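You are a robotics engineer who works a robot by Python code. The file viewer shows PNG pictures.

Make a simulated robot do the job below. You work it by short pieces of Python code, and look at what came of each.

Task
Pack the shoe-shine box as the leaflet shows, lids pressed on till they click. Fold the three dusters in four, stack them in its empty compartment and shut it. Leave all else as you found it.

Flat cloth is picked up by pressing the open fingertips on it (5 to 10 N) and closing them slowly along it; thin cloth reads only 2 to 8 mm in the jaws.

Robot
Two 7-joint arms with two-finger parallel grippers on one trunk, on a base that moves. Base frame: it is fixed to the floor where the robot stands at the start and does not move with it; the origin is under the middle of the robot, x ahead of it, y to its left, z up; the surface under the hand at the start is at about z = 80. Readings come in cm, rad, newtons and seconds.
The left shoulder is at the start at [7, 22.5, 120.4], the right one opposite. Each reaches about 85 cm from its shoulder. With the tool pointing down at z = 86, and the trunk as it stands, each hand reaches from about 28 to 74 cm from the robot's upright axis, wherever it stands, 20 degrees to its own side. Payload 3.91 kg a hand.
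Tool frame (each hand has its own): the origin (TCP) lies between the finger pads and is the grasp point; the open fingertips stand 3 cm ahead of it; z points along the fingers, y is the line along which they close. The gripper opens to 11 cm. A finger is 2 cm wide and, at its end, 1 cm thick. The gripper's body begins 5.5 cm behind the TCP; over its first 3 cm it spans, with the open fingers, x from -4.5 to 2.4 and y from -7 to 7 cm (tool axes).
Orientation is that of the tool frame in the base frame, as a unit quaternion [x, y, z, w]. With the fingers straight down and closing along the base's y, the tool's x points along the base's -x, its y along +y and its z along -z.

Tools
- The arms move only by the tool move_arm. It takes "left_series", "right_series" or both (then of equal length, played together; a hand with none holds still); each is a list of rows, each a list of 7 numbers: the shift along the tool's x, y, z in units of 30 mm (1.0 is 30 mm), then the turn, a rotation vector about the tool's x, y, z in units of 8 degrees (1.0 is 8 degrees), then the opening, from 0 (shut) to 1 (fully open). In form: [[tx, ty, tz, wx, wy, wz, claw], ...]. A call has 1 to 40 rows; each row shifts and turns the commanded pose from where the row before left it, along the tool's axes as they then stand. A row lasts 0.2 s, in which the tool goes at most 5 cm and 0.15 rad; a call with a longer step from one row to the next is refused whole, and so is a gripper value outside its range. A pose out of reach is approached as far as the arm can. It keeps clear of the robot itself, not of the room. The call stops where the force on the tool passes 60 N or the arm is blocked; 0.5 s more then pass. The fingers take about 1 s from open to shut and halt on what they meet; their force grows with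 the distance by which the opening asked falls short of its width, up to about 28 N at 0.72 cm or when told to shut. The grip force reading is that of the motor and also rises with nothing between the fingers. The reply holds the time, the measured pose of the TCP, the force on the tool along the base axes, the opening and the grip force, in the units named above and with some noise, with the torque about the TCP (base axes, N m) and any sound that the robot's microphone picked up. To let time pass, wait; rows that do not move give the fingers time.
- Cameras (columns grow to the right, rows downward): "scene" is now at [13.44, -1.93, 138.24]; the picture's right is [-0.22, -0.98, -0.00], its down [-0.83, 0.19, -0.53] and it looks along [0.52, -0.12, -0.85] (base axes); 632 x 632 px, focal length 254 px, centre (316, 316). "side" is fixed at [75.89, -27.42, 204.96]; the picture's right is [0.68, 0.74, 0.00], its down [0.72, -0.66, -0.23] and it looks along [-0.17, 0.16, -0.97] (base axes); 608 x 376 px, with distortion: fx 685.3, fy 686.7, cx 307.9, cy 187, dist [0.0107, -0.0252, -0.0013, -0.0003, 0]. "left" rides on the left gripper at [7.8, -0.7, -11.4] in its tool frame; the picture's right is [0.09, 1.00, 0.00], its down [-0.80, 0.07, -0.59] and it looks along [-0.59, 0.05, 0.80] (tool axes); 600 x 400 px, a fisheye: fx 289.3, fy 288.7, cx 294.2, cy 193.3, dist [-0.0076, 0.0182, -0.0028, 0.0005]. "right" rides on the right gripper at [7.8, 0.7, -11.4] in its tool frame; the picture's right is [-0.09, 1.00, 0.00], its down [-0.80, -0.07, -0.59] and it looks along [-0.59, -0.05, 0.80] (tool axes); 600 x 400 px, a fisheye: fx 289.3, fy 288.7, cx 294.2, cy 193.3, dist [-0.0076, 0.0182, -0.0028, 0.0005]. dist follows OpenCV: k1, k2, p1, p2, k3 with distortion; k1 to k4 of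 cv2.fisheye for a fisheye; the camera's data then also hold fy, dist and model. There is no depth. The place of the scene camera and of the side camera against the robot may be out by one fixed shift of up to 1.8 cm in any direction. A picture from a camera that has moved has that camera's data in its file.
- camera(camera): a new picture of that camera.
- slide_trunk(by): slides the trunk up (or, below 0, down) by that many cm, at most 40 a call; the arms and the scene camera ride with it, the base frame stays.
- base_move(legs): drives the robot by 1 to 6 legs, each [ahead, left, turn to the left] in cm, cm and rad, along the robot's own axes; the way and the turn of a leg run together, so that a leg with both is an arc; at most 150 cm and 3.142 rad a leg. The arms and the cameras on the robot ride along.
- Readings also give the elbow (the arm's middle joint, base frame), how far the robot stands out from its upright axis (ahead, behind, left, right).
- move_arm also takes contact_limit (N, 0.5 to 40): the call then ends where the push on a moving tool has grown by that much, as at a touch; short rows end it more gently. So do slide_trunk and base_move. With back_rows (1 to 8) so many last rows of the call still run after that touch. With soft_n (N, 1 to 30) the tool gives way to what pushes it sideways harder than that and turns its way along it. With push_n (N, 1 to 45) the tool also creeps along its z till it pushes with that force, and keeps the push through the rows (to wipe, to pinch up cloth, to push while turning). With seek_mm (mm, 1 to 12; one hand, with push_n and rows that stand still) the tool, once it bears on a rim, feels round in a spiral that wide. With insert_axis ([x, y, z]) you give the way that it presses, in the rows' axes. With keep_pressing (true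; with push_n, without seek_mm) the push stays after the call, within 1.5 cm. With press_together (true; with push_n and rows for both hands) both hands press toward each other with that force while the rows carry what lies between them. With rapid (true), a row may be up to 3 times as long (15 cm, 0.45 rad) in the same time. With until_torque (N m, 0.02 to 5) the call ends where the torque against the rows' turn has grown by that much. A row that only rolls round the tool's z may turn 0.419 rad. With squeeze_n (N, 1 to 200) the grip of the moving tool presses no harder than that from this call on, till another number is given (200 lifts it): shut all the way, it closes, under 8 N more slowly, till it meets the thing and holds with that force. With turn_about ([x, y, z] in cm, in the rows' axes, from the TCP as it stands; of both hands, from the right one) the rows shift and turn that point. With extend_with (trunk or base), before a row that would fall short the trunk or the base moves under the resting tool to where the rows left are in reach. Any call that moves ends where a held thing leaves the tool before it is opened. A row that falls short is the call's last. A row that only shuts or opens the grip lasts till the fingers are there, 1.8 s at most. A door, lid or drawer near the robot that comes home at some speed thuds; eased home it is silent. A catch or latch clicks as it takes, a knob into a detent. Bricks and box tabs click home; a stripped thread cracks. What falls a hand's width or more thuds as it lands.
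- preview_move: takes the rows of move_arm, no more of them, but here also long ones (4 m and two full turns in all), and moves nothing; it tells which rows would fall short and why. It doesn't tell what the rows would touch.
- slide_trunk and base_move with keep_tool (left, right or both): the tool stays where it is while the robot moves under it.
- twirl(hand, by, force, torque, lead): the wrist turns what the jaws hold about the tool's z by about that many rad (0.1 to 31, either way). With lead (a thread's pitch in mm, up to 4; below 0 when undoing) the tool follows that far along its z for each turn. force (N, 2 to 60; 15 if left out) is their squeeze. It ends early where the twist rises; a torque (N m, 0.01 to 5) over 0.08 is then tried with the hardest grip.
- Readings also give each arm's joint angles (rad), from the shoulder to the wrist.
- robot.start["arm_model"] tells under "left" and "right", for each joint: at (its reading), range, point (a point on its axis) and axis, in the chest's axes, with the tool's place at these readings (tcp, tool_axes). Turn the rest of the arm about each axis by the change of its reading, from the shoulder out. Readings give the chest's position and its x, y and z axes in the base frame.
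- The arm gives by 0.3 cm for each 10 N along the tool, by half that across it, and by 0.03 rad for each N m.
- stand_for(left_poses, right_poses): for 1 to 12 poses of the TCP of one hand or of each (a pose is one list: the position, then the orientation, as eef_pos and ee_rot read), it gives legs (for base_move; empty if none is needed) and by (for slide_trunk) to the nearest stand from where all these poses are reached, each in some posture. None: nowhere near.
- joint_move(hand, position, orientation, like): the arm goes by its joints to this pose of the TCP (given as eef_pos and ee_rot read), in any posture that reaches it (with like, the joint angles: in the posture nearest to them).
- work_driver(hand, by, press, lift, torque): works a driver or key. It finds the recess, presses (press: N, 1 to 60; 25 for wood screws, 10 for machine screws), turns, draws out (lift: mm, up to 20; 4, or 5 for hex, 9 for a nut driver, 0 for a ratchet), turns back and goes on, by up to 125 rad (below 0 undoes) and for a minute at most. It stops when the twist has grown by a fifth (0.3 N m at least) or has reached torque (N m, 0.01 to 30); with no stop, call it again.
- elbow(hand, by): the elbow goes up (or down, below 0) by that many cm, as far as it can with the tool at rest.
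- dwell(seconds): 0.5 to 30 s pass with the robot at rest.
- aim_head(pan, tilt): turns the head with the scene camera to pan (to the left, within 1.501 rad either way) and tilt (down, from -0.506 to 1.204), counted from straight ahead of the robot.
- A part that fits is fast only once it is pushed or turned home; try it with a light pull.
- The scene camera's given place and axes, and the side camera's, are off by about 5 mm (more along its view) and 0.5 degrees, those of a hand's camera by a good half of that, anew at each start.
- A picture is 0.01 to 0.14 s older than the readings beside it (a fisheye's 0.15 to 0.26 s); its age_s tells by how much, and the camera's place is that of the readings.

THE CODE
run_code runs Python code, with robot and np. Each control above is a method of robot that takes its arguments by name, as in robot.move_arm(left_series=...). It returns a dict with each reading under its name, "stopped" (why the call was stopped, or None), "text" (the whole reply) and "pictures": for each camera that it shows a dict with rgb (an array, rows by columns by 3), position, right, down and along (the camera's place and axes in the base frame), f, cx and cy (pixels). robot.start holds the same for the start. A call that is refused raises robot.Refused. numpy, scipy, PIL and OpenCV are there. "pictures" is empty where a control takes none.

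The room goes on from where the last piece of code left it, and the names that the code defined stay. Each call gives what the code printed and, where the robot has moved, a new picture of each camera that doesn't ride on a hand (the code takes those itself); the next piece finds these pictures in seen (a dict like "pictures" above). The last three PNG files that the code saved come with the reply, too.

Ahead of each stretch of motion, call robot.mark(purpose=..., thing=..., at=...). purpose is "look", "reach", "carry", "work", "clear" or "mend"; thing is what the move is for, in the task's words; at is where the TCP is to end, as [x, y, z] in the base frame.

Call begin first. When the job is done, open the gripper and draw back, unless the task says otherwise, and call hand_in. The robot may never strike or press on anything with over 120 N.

Request:
begin()

```text
The code runs in /workdir/runs/start0.
t: 0.0
left_eef_pos: [49.74, 13.05, 99.7]
left_ee_rot: [0.0, 1.0, 0.001, 0.0]
left_wrist_force: [0.0, 0.0, 0.0]
left_moment: [0.0, 0.0, 0.0]
left_gripper_width: 11.0
left_finger_force: 0.1
left_joint angles: [2.025, 0.513, -1.993, 1.705, -1.33, 0.36, 2.724]
left_elbow: [31.7, 35.6, 131.5]
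right_eef_pos: [47.3, -39.23, 98.92]
right_ee_rot: [0.0, 1.0, 0.0, 0.0]
right_wrist_force: [0.0, 0.0, 0.0]
right_moment: [0.0, 0.0, 0.0]
right_gripper_width: 11.0
right_finger_force: 0.1
right_joint angles: [-0.654, 2.204, 0.45, 1.74, -1.178, 0.429, 2.171]
right_elbow: [19.7, -46.1, 134.01]
trunk travel left (down, up): [-69.9, 24.1]
robot x, y, heading: [0.23, -0.04, -0.002]
stands out: [55.0, 26.0, 43.0, 54.0]
chest position: [0.51, -0.13, 120.4]
chest axes: [[1.0, 0.0, -0.0042], [0.0, 1.0, 0.001], [0.0042, -0.001, 1.0]]
head pan, tilt: [-0.223, 1.009]
at 0 s; pictures: scene, side
```

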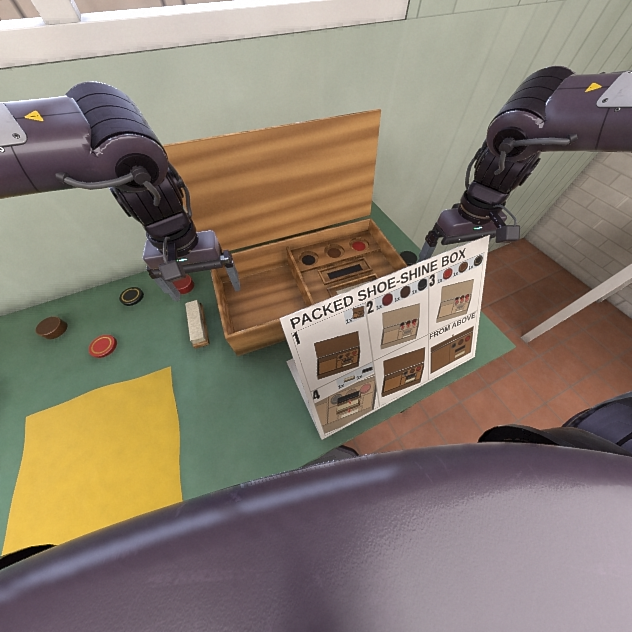

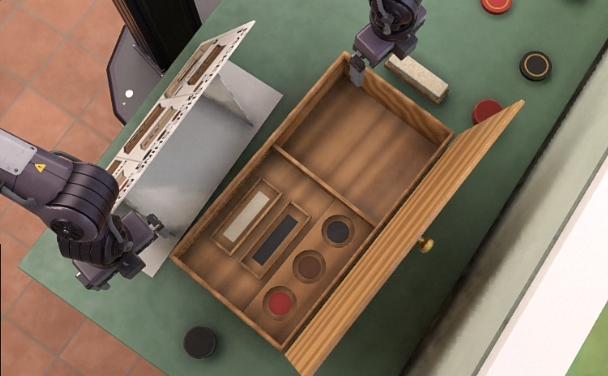

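```python
from PIL import Image
import cv2, os
print(robot.start.keys())
print(robot.start['pictures'].keys())
P=robot.start['pictures']
for k,v in P.items():
    print(k,{a:(b if a!='rgb' else b.shape) for a,b in v.items()})
def save(img,name,crop=None,s=1):
    im=Image.fromarray(np.asarray(img).astype(np.uint8))
    if crop: im=im.crop(crop)
    if s!=1: im=im.resize((int(im.width*s),int(im.height*s)),Image.LANCZOS)
    im.save(name)
save(P['scene']['rgb'],'a.png',(270,220,500,450),5)
L=robot.camera(camera='left'); R=robot.camera(camera='right')
print(L['text'])
save(L['pictures']['left']['rgb'],'l.png',None,2)
save(R['pictures']['right']['rgb'],'r.png',None,2)
print(robot.start['arm_model'])
```

```text
dict_keys(['stopped', 'text', 't', 'left_eef_pos', 'left_ee_rot', 'left_wrist_force', 'left_moment', 'left_gripper_width', 'left_finger_force', 'left_joint angles', 'left_elbow', 'right_eef_pos', 'right_ee_rot', 'right_wrist_force', 'right_moment', 'right_gripper_width', 'right_finger_force', 'right_joint angles', 'right_elbow', 'trunk travel left (down, up)', 'robot x, y, heading', 'stands out', 'chest position', 'chest axes', 'head pan, tilt', 'pictures', 'arm_model'])
dict_keys(['scene', 'right', 'left', 'side'])
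scene {'position': array([ 13.44,  -1.93, 138.24]), 'right': array([-2.214e-01, -9.752e-01, -1.000e-04]), 'down': array([-0.8271,  0.1878, -0.5297]), 'along': array([ 0.5166, -0.1172, -0.8482]), 'f': 253.8, 'cx': 316.0, 'cy': 316.0, 'age_s': 0.041, 'rgb': (632, 632, 3)}
right {'position': array([ 39.57, -38.57, 110.34]), 'right': array([ 9.110e-02,  9.959e-01, -5.000e-04]), 'down': array([ 0.8006, -0.0729,  0.5948]), 'along': array([ 0.5923, -0.0545, -0.8038]), 'f': 289.3, 'cx': 294.2, 'cy': 193.3, 'fy': 288.7, 'dist': array([-0.0076,  0.0182, -0.0028,  0.0005]), 'model': 'fisheye', 'age_s': 0.227, 'rgb': (400, 600, 3)}
left {'position': array([ 41.88,  12.31, 111.1 ]), 'right': array([-8.610e-02,  9.963e-01,  3.000e-04]), 'down': array([0.8009, 0.069 , 0.5948]), 'along': array([ 0.5927,  0.0515, -0.8039]), 'f': 289.3, 'cx': 294.2, 'cy': 193.3, 'fy': 288.7, 'dist': array([-0.0076,  0.0182, -0.0028,  0.0005]), 'model': 'fisheye', 'age_s': 0.231, 'rgb': (400, 600, 3)}
side {'position': array([ 75.89, -27.42, 204.96]), 'right': array([0.6768, 0.7361, 0.    ]), 'down': array([ 0.7155, -0.6579, -0.2349]), 'along': array([-0.1729,  0.159 , -0.972 ]), 'f': 685.3, 'cx': 307.9, 'cy': 187.0, 'fy': 686.7, 'dist': array([ 0.0107, -0.0252, -0.0013, -0.0003,  0.    ]), 'model': 'radial', 'age_s': 0.044, 'rgb': (376, 608, 3)}
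taken
{'left': {'at': [2.02423, 0.51295, -1.99247, 1.70519, -1.33064, 0.35954, 2.72428], 'range': [[-1.15192, 2.96706], [-0.40143, 2.56563], [-2.56563, 2.56563], [0.03491, 2.51327], [-1.46608, 1.46608], [-2.00713, 2.00713], [-3.00197, 3.00197]], 'point': [[6.49, 15.63, 0.03], [6.49, 22.63, 0.02], [13.53, 27.05, 3.48], [31.11, 35.77, 11.22], [46.28, 12.2, 5.71], [48.74, 13.27, -1.29], [48.79, 13.26, -6.79]], 'axis': [[0.0, -1.0, 0.001], [-0.4419, 0.0009, 0.8971], [-0.7816, -0.4911, -0.3845], [0.2229, 0.3557, -0.9076], [-0.8527, -0.3801, -0.3584], [-0.4059, 0.9139, -0.0036], [-0.0078, 0.0005, 1.0]], 'slides': [False, False, False, False, False, False, False], 'tcp': [48.89, 13.26, -20.29], 'tool_axes': [[-1.0, -0.0008, -0.0078], [-0.0008, 1.0, -0.0005], [0.0078, -0.0005, -1.0]]}, 'right': {'at': [-0.65415, 2.20505, 0.45012, 1.73992, -1.1781, 0.429, 2.17084], 'range': [[-1.15192, 2.96706], [-0.40143, 2.56563], [-2.56563, 2.56563], [0.03491, 2.51327], [-1.46608, 1.46608], [-2.00713, 2.00713], [-3.00197, 3.00197]], 'point': [[6.49, -15.37, 0.06], [6.49, -22.37, 0.07], [9.72, -29.62, 4.32], [19.11, -46.01, 13.72], [44.5, -36.41, 4.82], [46.32, -39.0, -1.99], [46.36, -39.0, -7.49]], 'axis': [[0.0, -1.0, 0.001], [-0.7961, 0.0006, 0.6051], [0.3586, -0.805, 0.4726], [0.0925, 0.5344, 0.8401], [0.5099, -0.7502, 0.4211], [0.8255, 0.5643, 0.0057], [0.0079, -0.0015, -1.0]], 'slides': [False, False, False, False, False, False, False], 'tcp': [46.47, -39.02, -20.99], 'tool_axes': [[-1.0, 0.0004, -0.0079], [0.0004, 1.0, -0.0015], [0.0079, -0.0015, -1.0]]}}
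at 0 s; pictures: a.png, l.png, r.png
```

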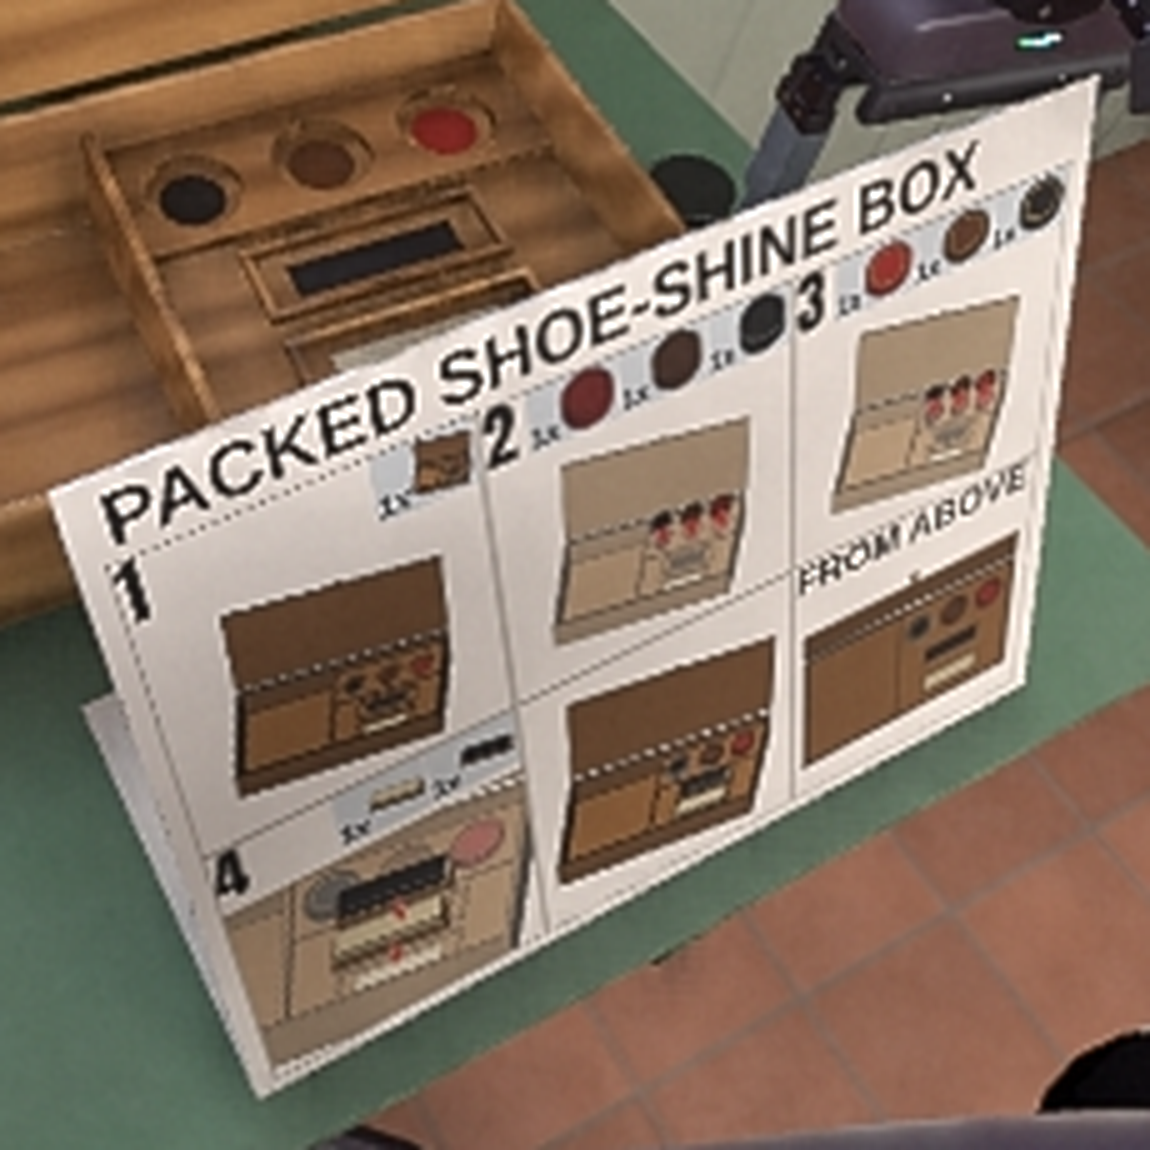

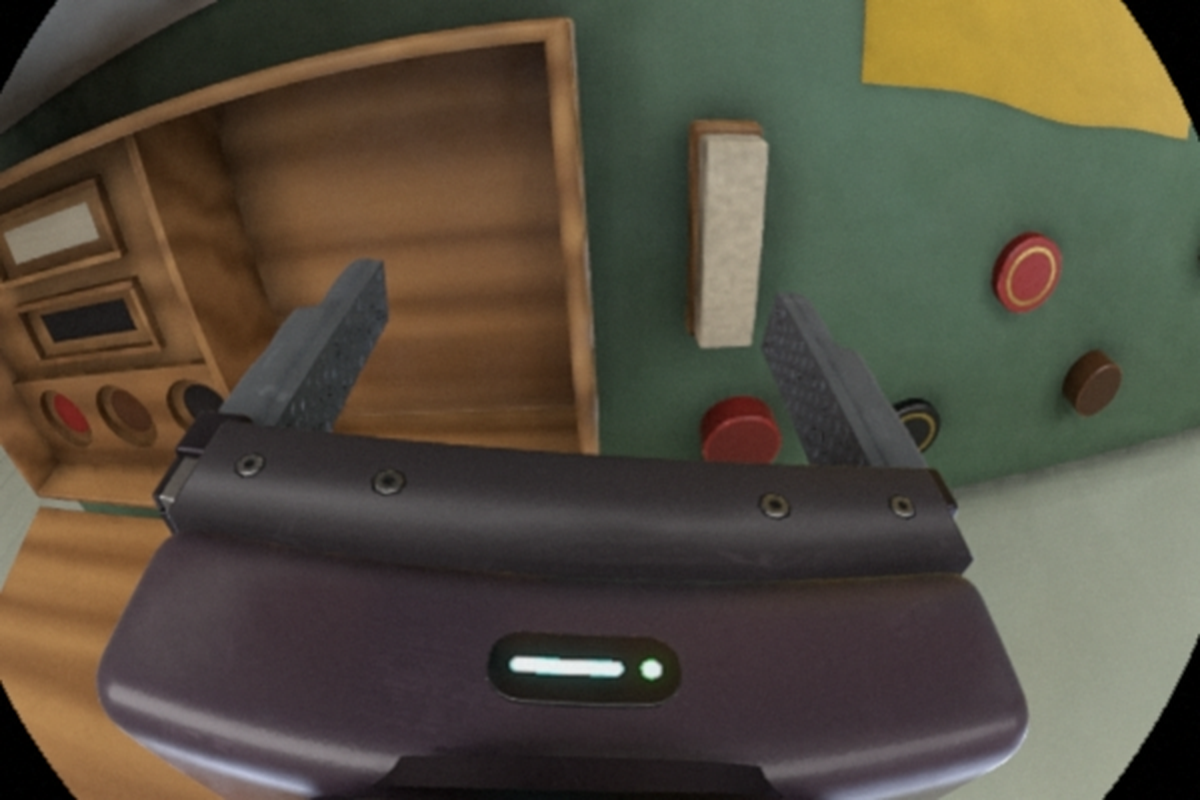

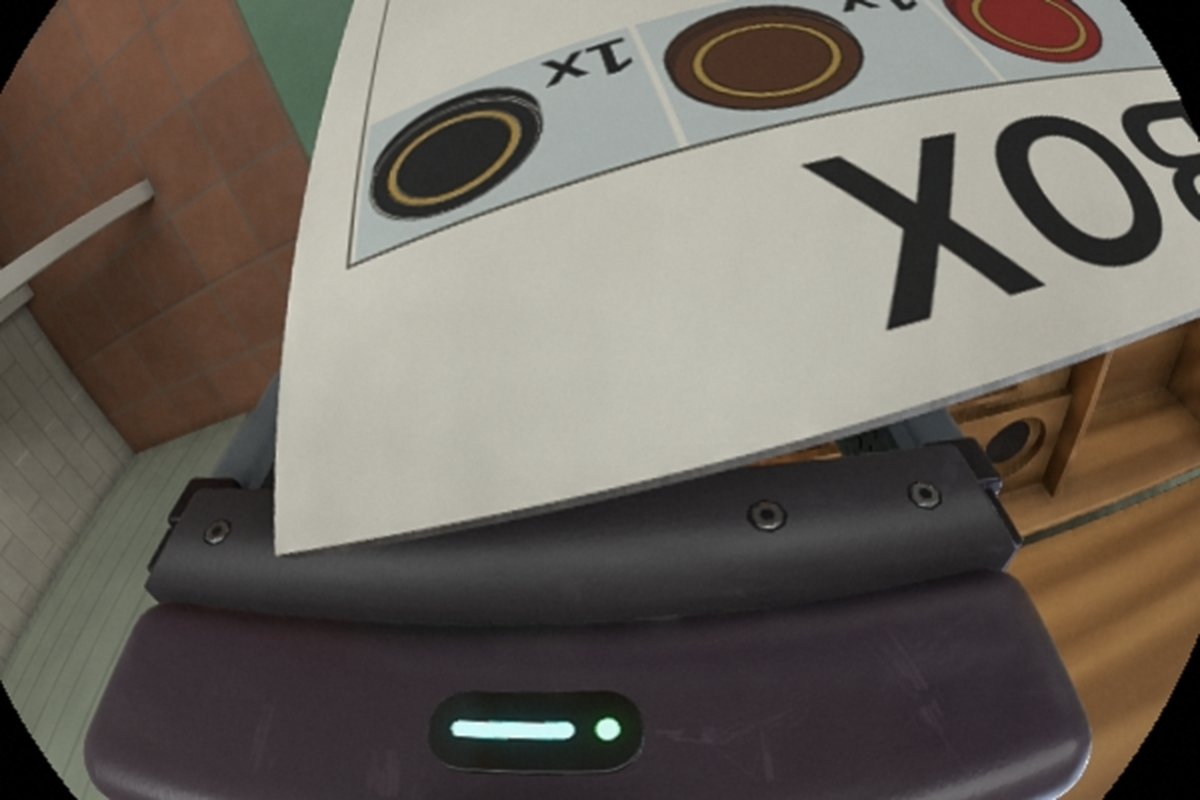

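```python
from scipy.spatial.transform import Rotation as Rot
def ray(c,u,v):
    fy=c.get('fy',c['f'])
    K=np.array([[c['f'],0,c['cx']],[0,fy,c['cy']],[0,0,1.]])
    m=c.get('model')
    if m=='fisheye':
        xd=(u-c['cx'])/c['f']; yd=(v-c['cy'])/fy
        td=np.hypot(xd,yd); k=c['dist']; t=td
        for _ in range(20):
            t=t-(t*(1+k[0]*t**2+k[1]*t**4+k[2]*t**6+k[3]*t**8)-td)/(1+3*k[0]*t**2+5*k[1]*t**4+7*k[2]*t**6+9*k[3]*t**8)
        s=np.sin(t)/max(td,1e-9)
        d=np.array([xd*s,yd*s,np.cos(t)])
    elif m=='radial':
        p=cv2.undistortPoints(np.array([[[u,v]]],float),K,np.array(c['dist']))[0,0]
        d=np.array([p[0],p[1],1])
    else:
        d=np.array([(u-c['cx'])/c['f'],(v-c['cy'])/fy,1])
    w=d[0]*c['right']+d[1]*c['down']+d[2]*c['along']
    return w/np.linalg.norm(w)
def atz(c,u,v,z):
    d=ray(c,u,v); p=c['position']
    return p+d*(z-p[2])/d[2]
def proj(c,X):
    X=np.asarray(X,float); sh=X.shape; X=X.reshape(-1,3)
    q=X-c['position']
    x=q@c['right'];y=q@c['down'];z=q@c['along']
    fy=c.get('fy',c['f']); m=c.get('model')
    if m=='fisheye':
        r=np.hypot(x,y); t=np.arctan2(r,z); k=c['dist']
        td=t*(1+k[0]*t**2+k[1]*t**4+k[2]*t**6+k[3]*t**8)
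        a=x/np.maximum(r,1e-9)*td; b=y/np.maximum(r,1e-9)*td
    elif m=='radial':
        a=x/z;b=y/z;r2=a*a+b*b;k=c['dist']
        f=1+k[0]*r2+k[1]*r2**2+k[4]*r2**3
        a,b=a*f+2*k[2]*a*b+k[3]*(r2+2*a*a), b*f+k[2]*(r2+2*b*b)+2*k[3]*a*b
    else: a=x/z;b=y/z
    return np.stack([c['f']*a+c['cx'],fy*b+c['cy']],-1).reshape(sh[:-1]+(2,))
def tri(*obs):
    A=np.zeros((3,3));b=np.zeros(3)
    for c,u,v in obs:
        d=ray(c,u,v);M=np.eye(3)-np.outer(d,d);A+=M;b+=M@c['position']
    X=np.linalg.solve(A,b)
    res=[np.linalg.norm(np.cross(X-c['position'],ray(c,u,v))) for c,u,v in obs]
    return X.round(2),np.round(res,2)
def ortho(c,xr,yr,z,ppc=10,name=None,grid=5):
    # top view: up = +x, left = +y
    xs=np.arange(xr[1],xr[0],-1/ppc); ys=np.arange(yr[1],yr[0],-1/ppc)
    Y,X=np.meshgrid(ys,xs)
    uv=proj(c,np.stack([X,Y,np.full_like(X,z)],-1)).astype(np.float32)
    im=cv2.remap(np.ascontiguousarray(c['rgb']),uv[...,0],uv[...,1],cv2.INTER_CUBIC)
    if name:
        o=im.copy()
        if grid:
            ov=o.copy()
            for x in np.arange(np.ceil(xr[0]/grid)*grid,xr[1],grid):
                r=int(round((xr[1]-x)*ppc)); cv2.line(ov,(0,r),(o.shape[1],r),(255,255,255),1)
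            for y in np.arange(np.ceil(yr[0]/grid)*grid,yr[1],grid):
                r=int(round((yr[1]-y)*ppc)); cv2.line(ov,(r,0),(r,o.shape[0]),(255,255,255),1)
            o=cv2.addWeighted(o,0.7,ov,0.3,0)
            for x in np.arange(np.ceil(xr[0]/grid)*grid,xr[1],grid):
                r=int(round((xr[1]-x)*ppc)); cv2.putText(o,'%g'%x,(2,r-2),0,0.4,(0,255,255),1)
            for y in np.arange(np.ceil(yr[0]/grid)*grid,yr[1],grid):
                r=int(round((yr[1]-y)*ppc)); cv2.putText(o,'%g'%y,(r+2,12),0,0.4,(0,255,255),1)
        Image.fromarray(o).save(name)
    return im
S0=P['scene']; D0=P['side']; L0=L['pictures']['left']; R0=R['pictures']['right']
save(D0['rgb'],'side.png',None,2.5)
robot.mark(purpose='look',thing='dusters and the things on the table',at=robot.start['left_eef_pos'])
r=robot.aim_head(pan=0.75,tilt=0.85)
print(r['text'])
S1=robot.camera(camera='scene')['pictures']['scene']
save(S1['rgb'],'s1.png',None,2)
```

```text
t: 1.6
left_eef_pos: [49.73, 13.09, 99.69]
left_ee_rot: [0.0, 1.0, 0.001, -0.001]
left_wrist_force: [-0.5, -0.4, 0.3]
left_moment: [0.05, -0.07, -0.06]
left_gripper_width: 11.0
left_finger_force: 0.0
left_joint angles: [2.025, 0.513, -1.993, 1.705, -1.332, 0.36, 2.723]
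left_elbow: [31.7, 35.6, 131.5]
right_eef_pos: [47.3, -39.21, 98.9]
right_ee_rot: [0.0, 1.0, 0.001, -0.001]
right_wrist_force: [0.4, -0.2, -0.1]
right_moment: [-0.07, -0.1, -0.12]
right_gripper_width: 11.0
right_finger_force: 0.0
right_joint angles: [-0.654, 2.206, 0.45, 1.74, -1.178, 0.429, 2.171]
right_elbow: [19.7, -46.1, 134.01]
trunk travel left (down, up): [-69.9, 24.1]
robot x, y, heading: [0.23, -0.04, -0.002]
stands out: [55.0, 26.0, 43.0, 54.0]
chest position: [0.51, -0.12, 120.4]
chest axes: [[1.0, 0.0, -0.0042], [0.0, 1.0, 0.001], [0.0042, -0.001, 1.0]]
head pan, tilt: [0.749, 0.85]
at 2 s; pictures: scene, side, side.png, s1.png
```

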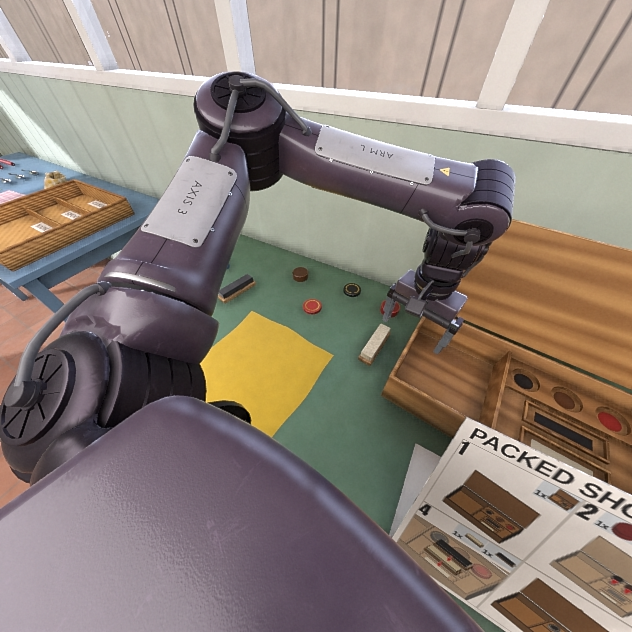

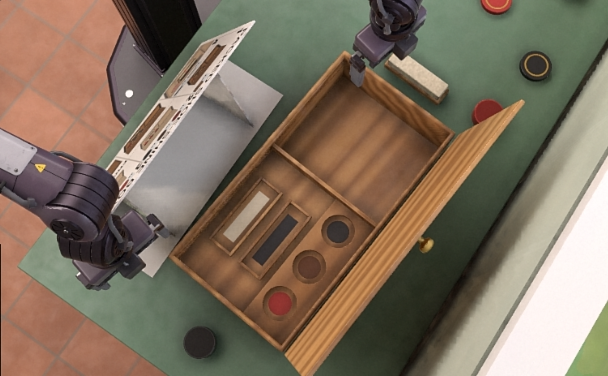

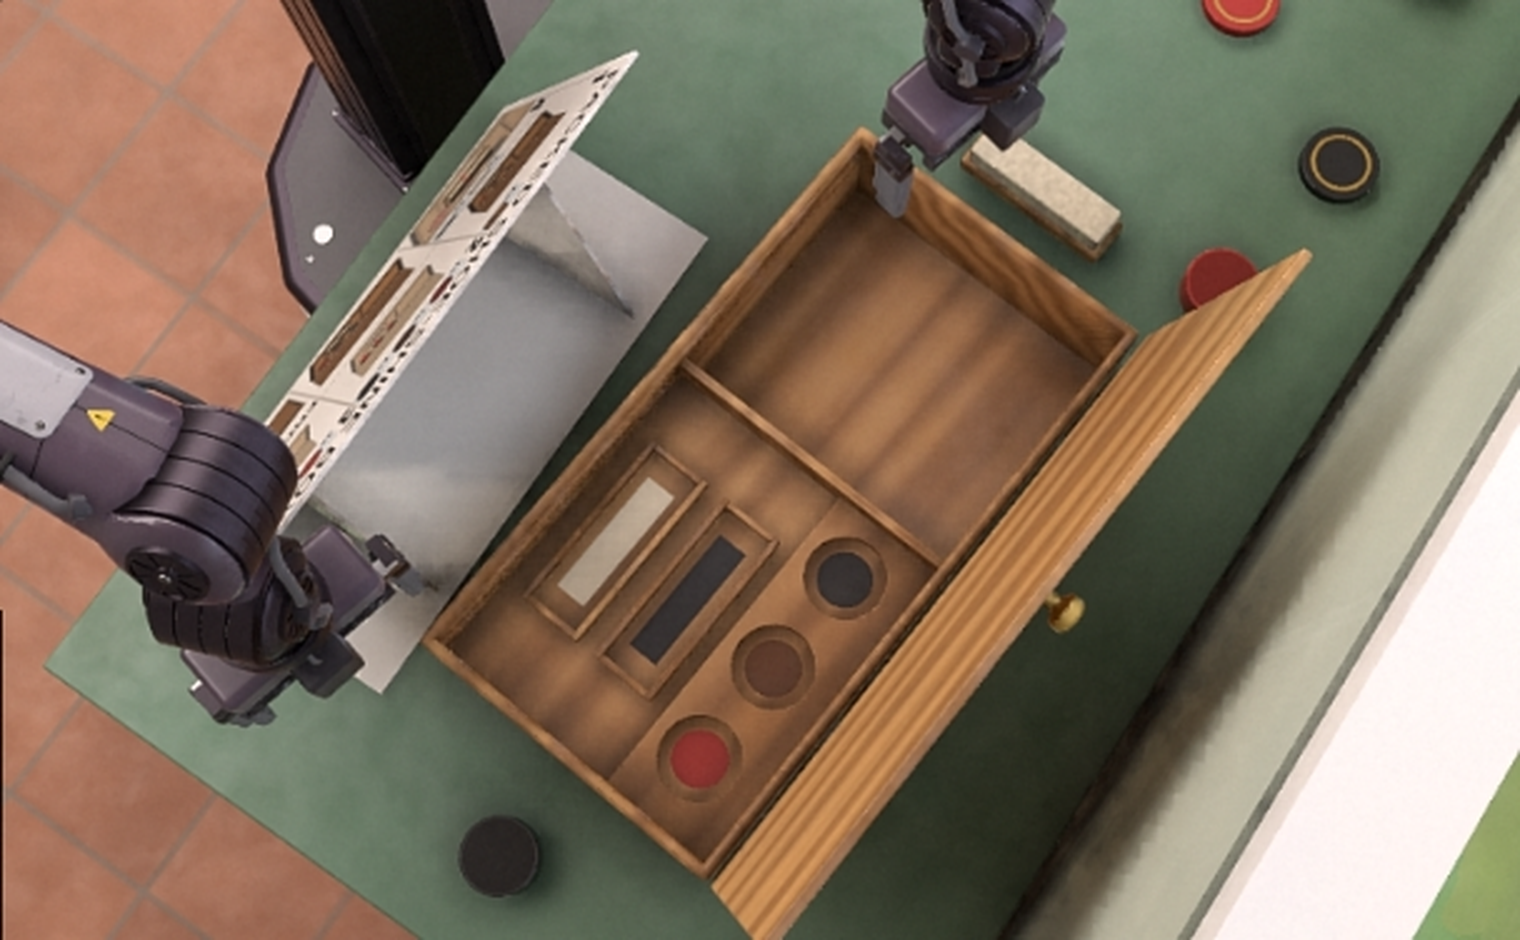

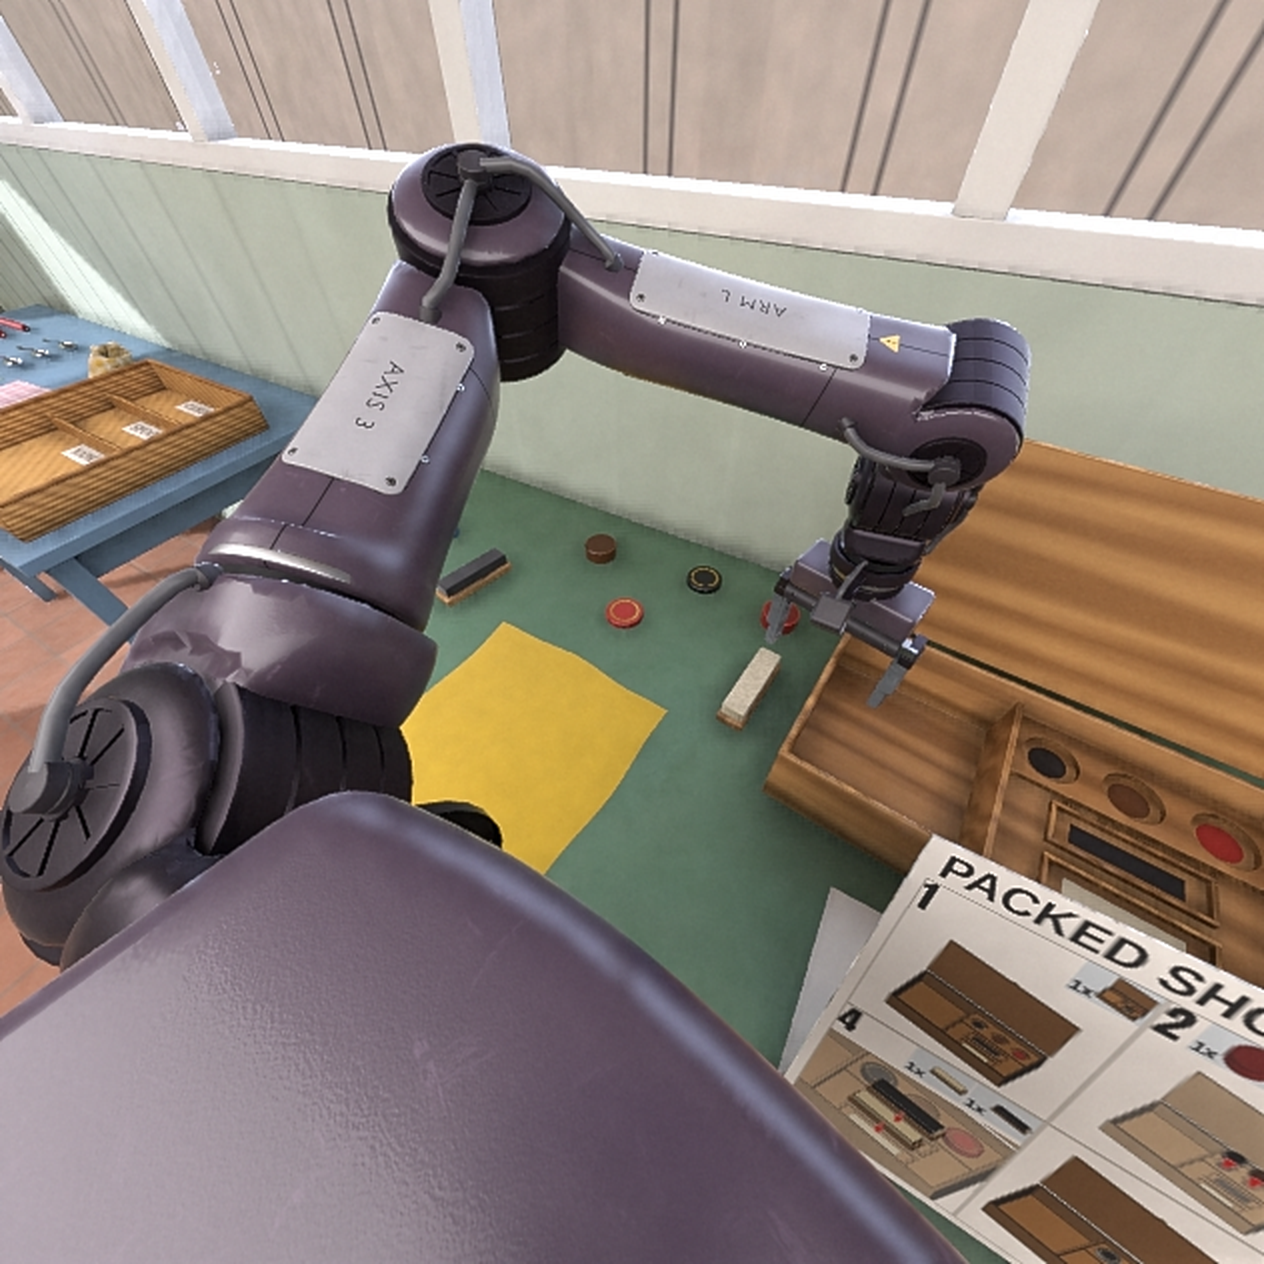

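```python
ortho(S0,(15,95),(-60,80),80,8,'o0.png')
ortho(S1,(15,95),(-20,120),80,8,'o1.png')
ortho(D0,(15,95),(-70,60),80,8,'o2.png')
for k in ['left','right']:
    pass
```

```text
at 2 s; pictures: o0.png, o1.png, o2.png
```

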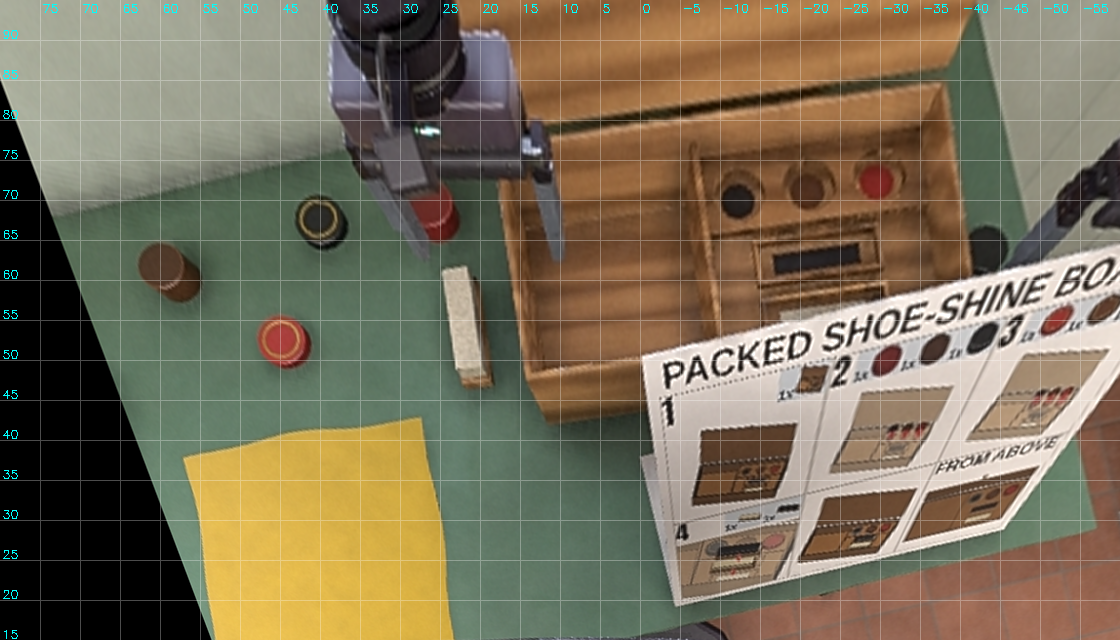

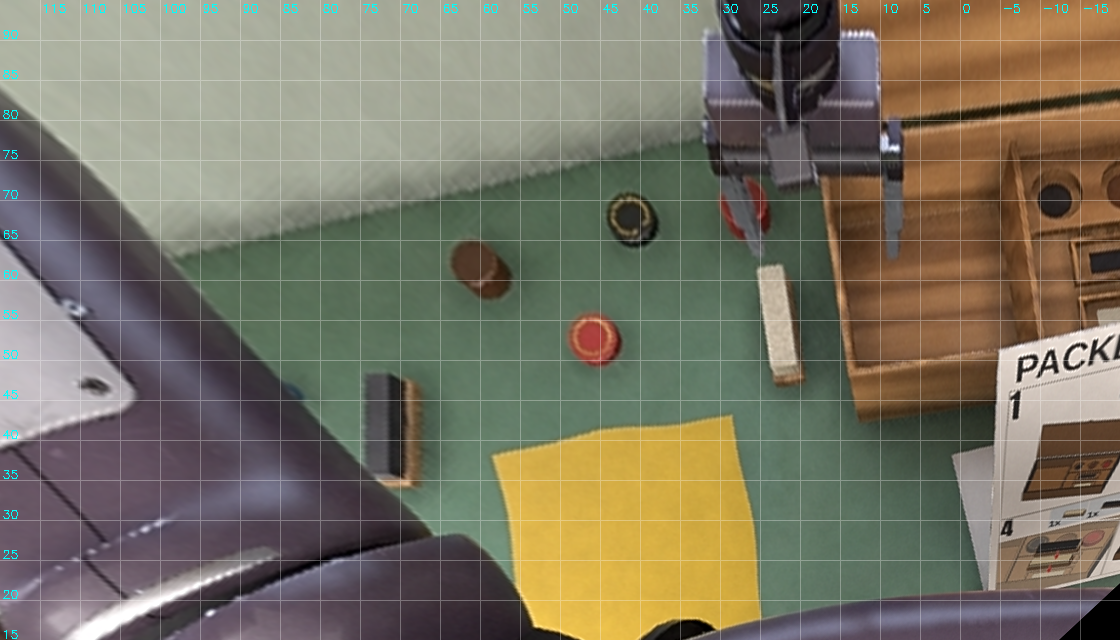

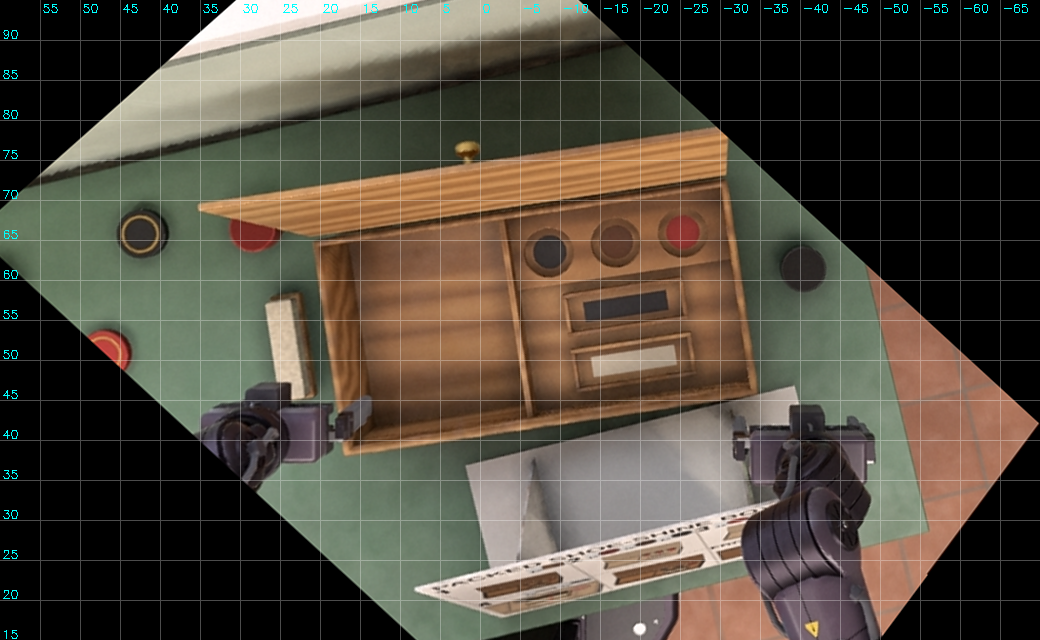

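```python
r=robot.aim_head(pan=1.45,tilt=0.75)
S2=robot.camera(camera='scene')['pictures']['scene']
print(S2['position'])
save(S2['rgb'],'s2.png',None,2)
ortho(S2,(-40,90),(20,200),80,6,'o1.png',10)
```

```text
[  6.79   9.65 140.6 ]
at 3 s; pictures: scene, side, s2.png, o1.png
```

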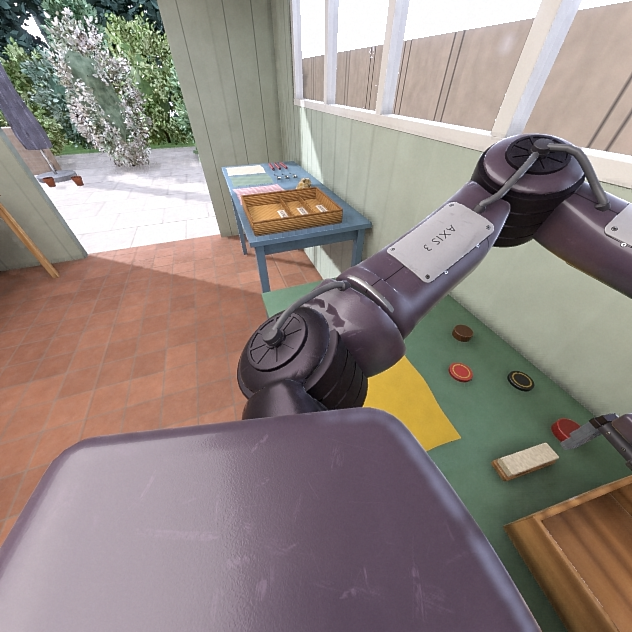

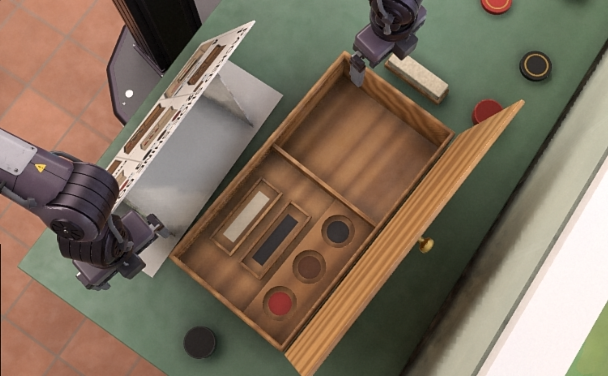

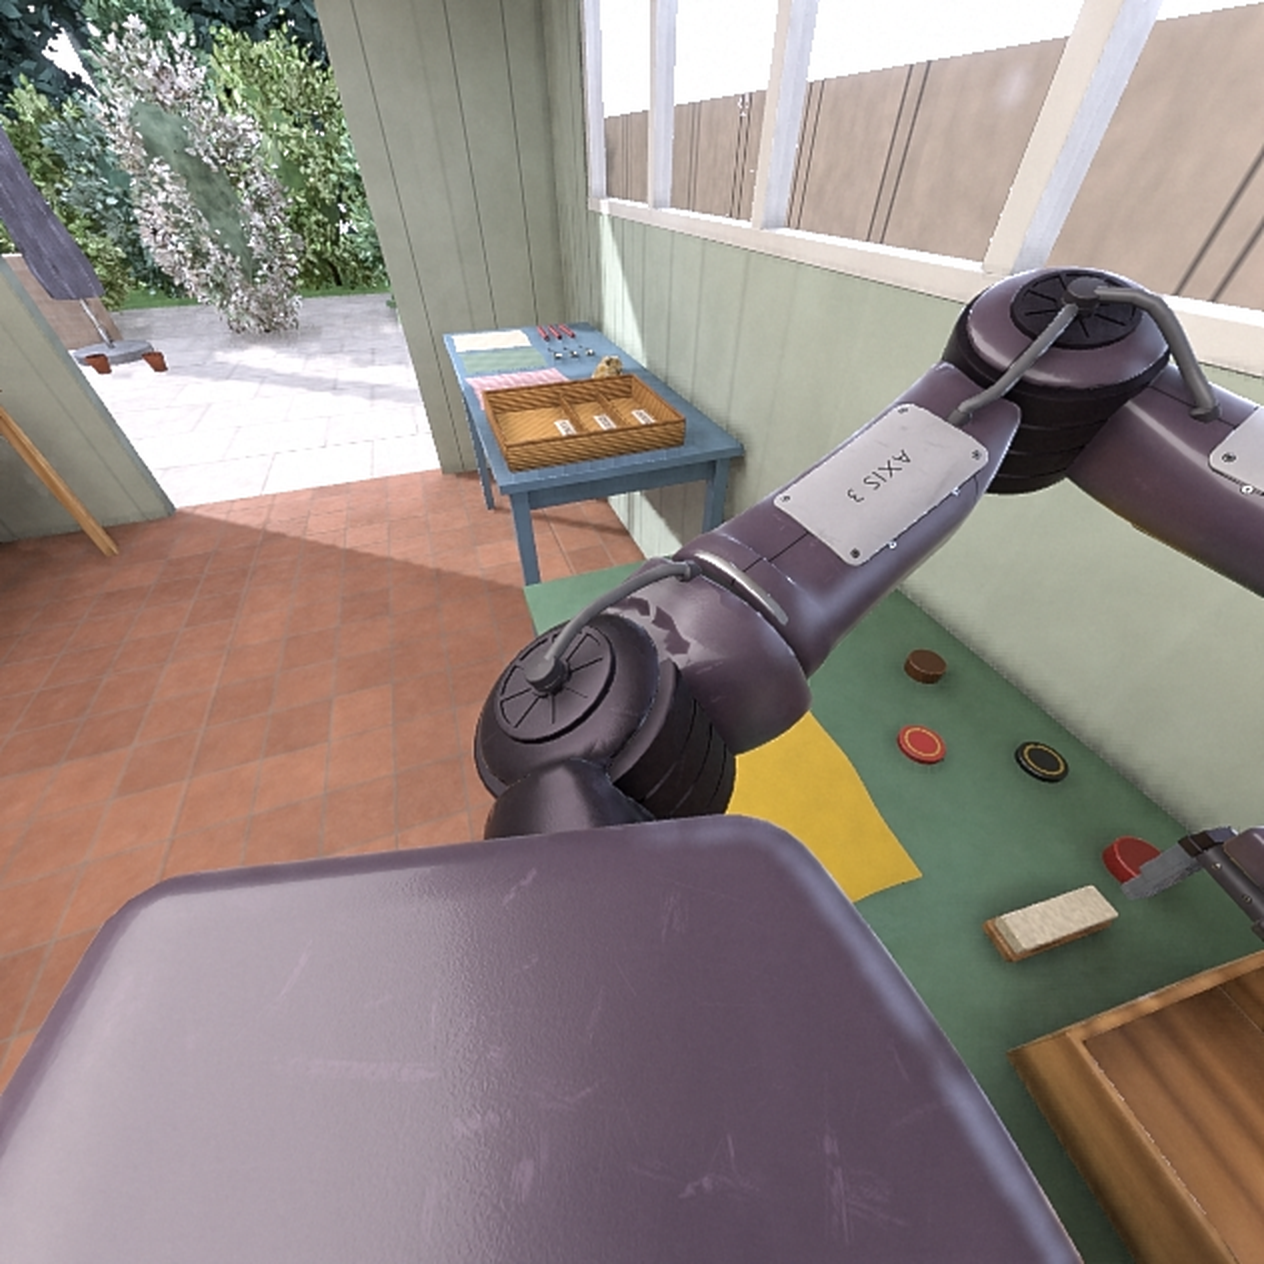

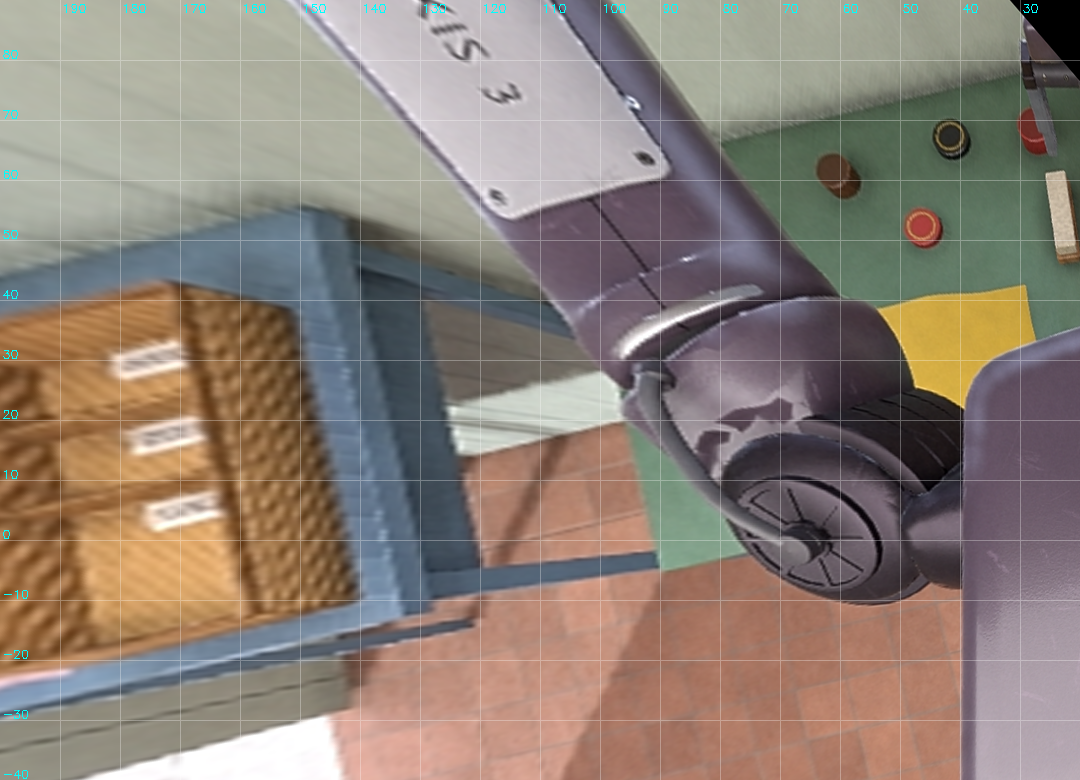

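```python
def avgpic(cam,n=8):
    ps=[robot.camera(camera=cam)['pictures'][cam] for _ in range(n)]
    c=dict(ps[-1]); c['rgb']=np.mean([p['rgb'].astype(float) for p in ps],0).round().astype(np.uint8)
    return c
S2=avgpic('scene')
save(S2['rgb'],'a.png',(210,150,390,260),8)
save(S1['rgb'],'b.png',(190,230,340,340),8)
r=robot.aim_head(pan=-1.2,tilt=0.75)
S3=robot.camera(camera='scene')['pictures']['scene']
```

```text
at 6 s; pictures: scene, side, a.png, b.png
```

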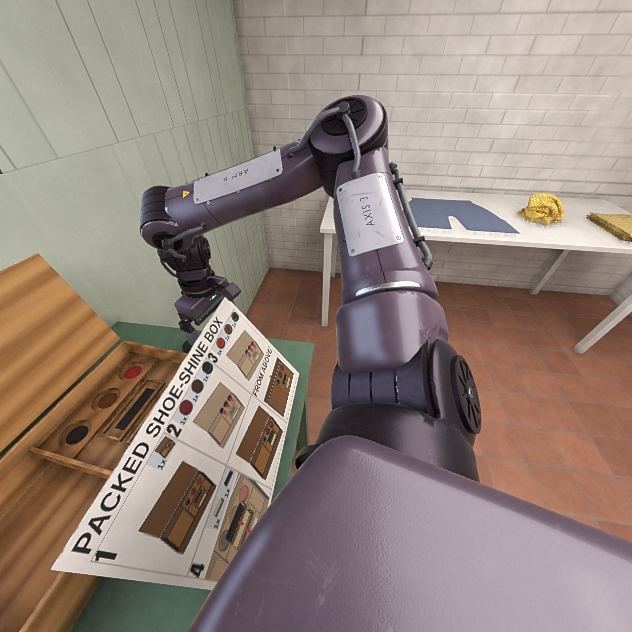

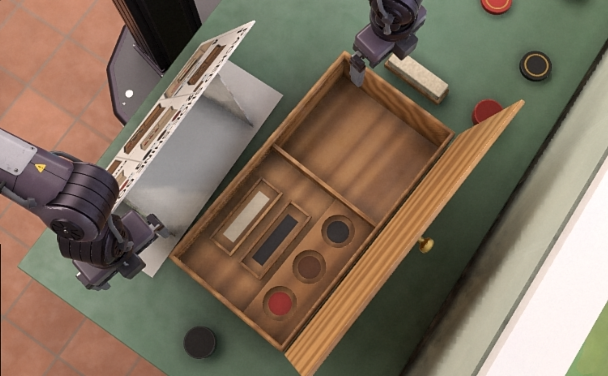

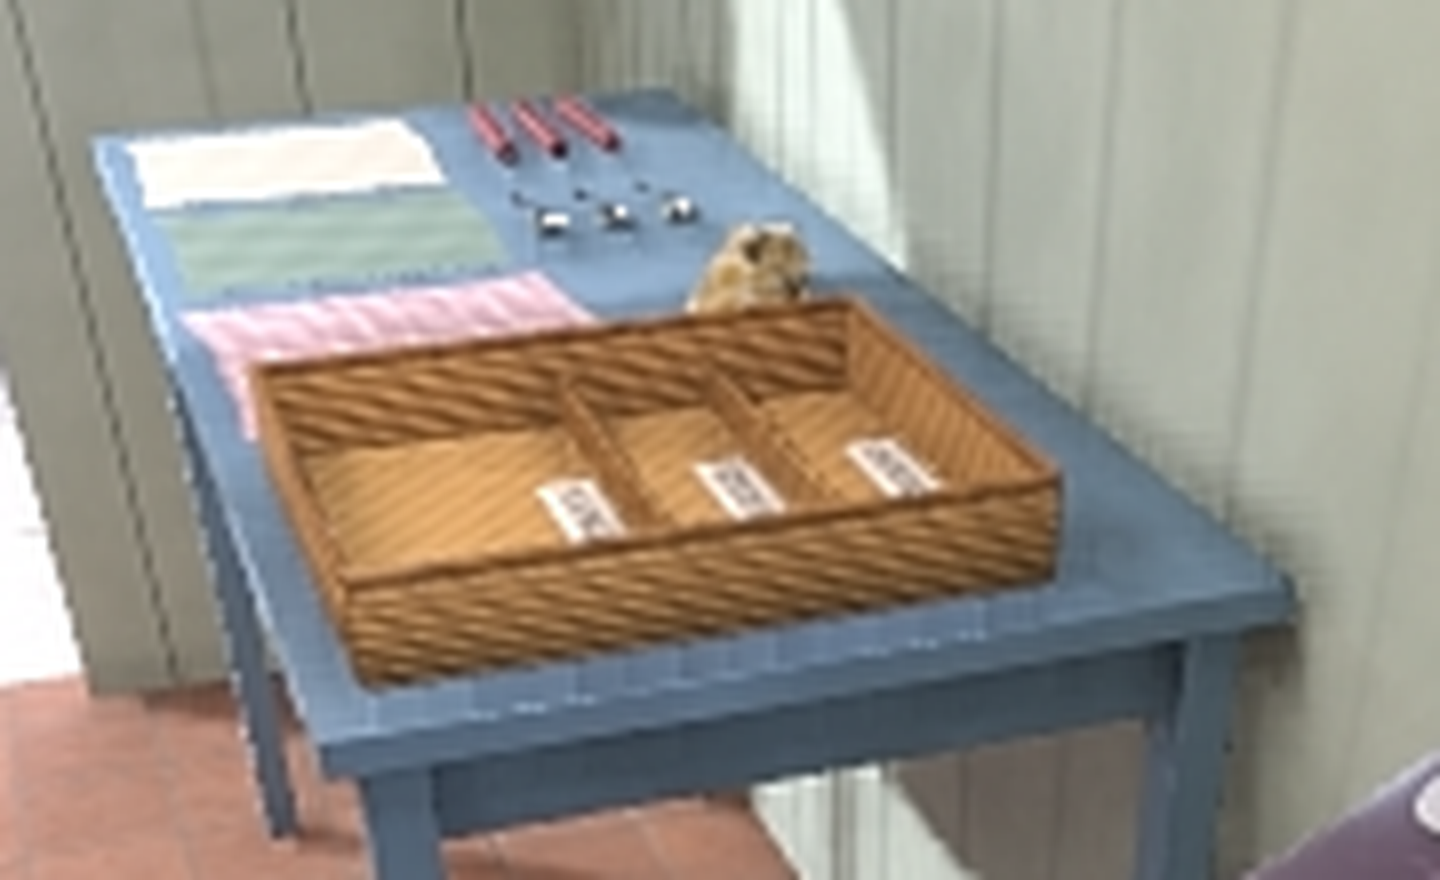

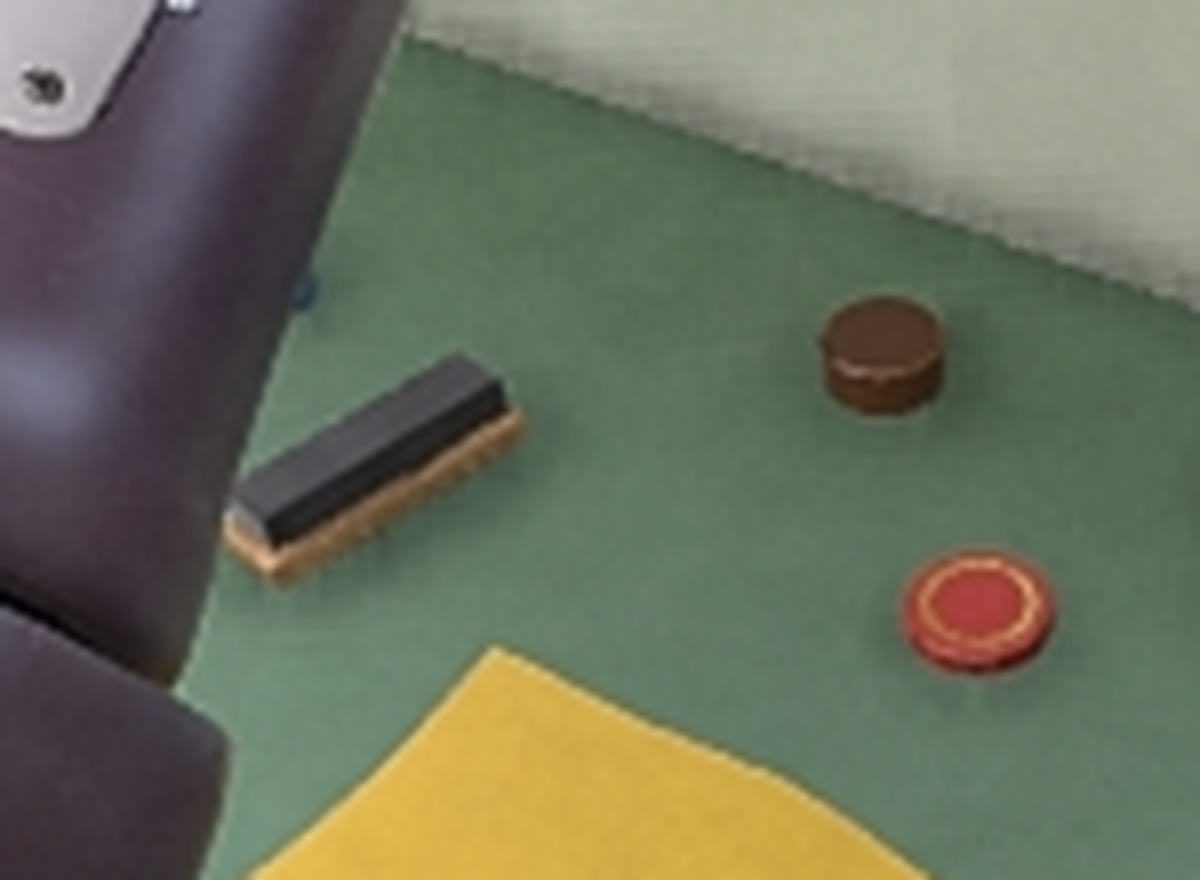

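```python
S3=avgpic('scene')
save(S3['rgb'],'a.png',(400,170,632,260),6)
r=robot.aim_head(pan=-0.45,tilt=1.05)
S4=avgpic('scene',12)
save(S4['rgb'],'b.png',(200,200,480,480),5)
```

```text
at 7 s; pictures: scene, side, a.png, b.png
```

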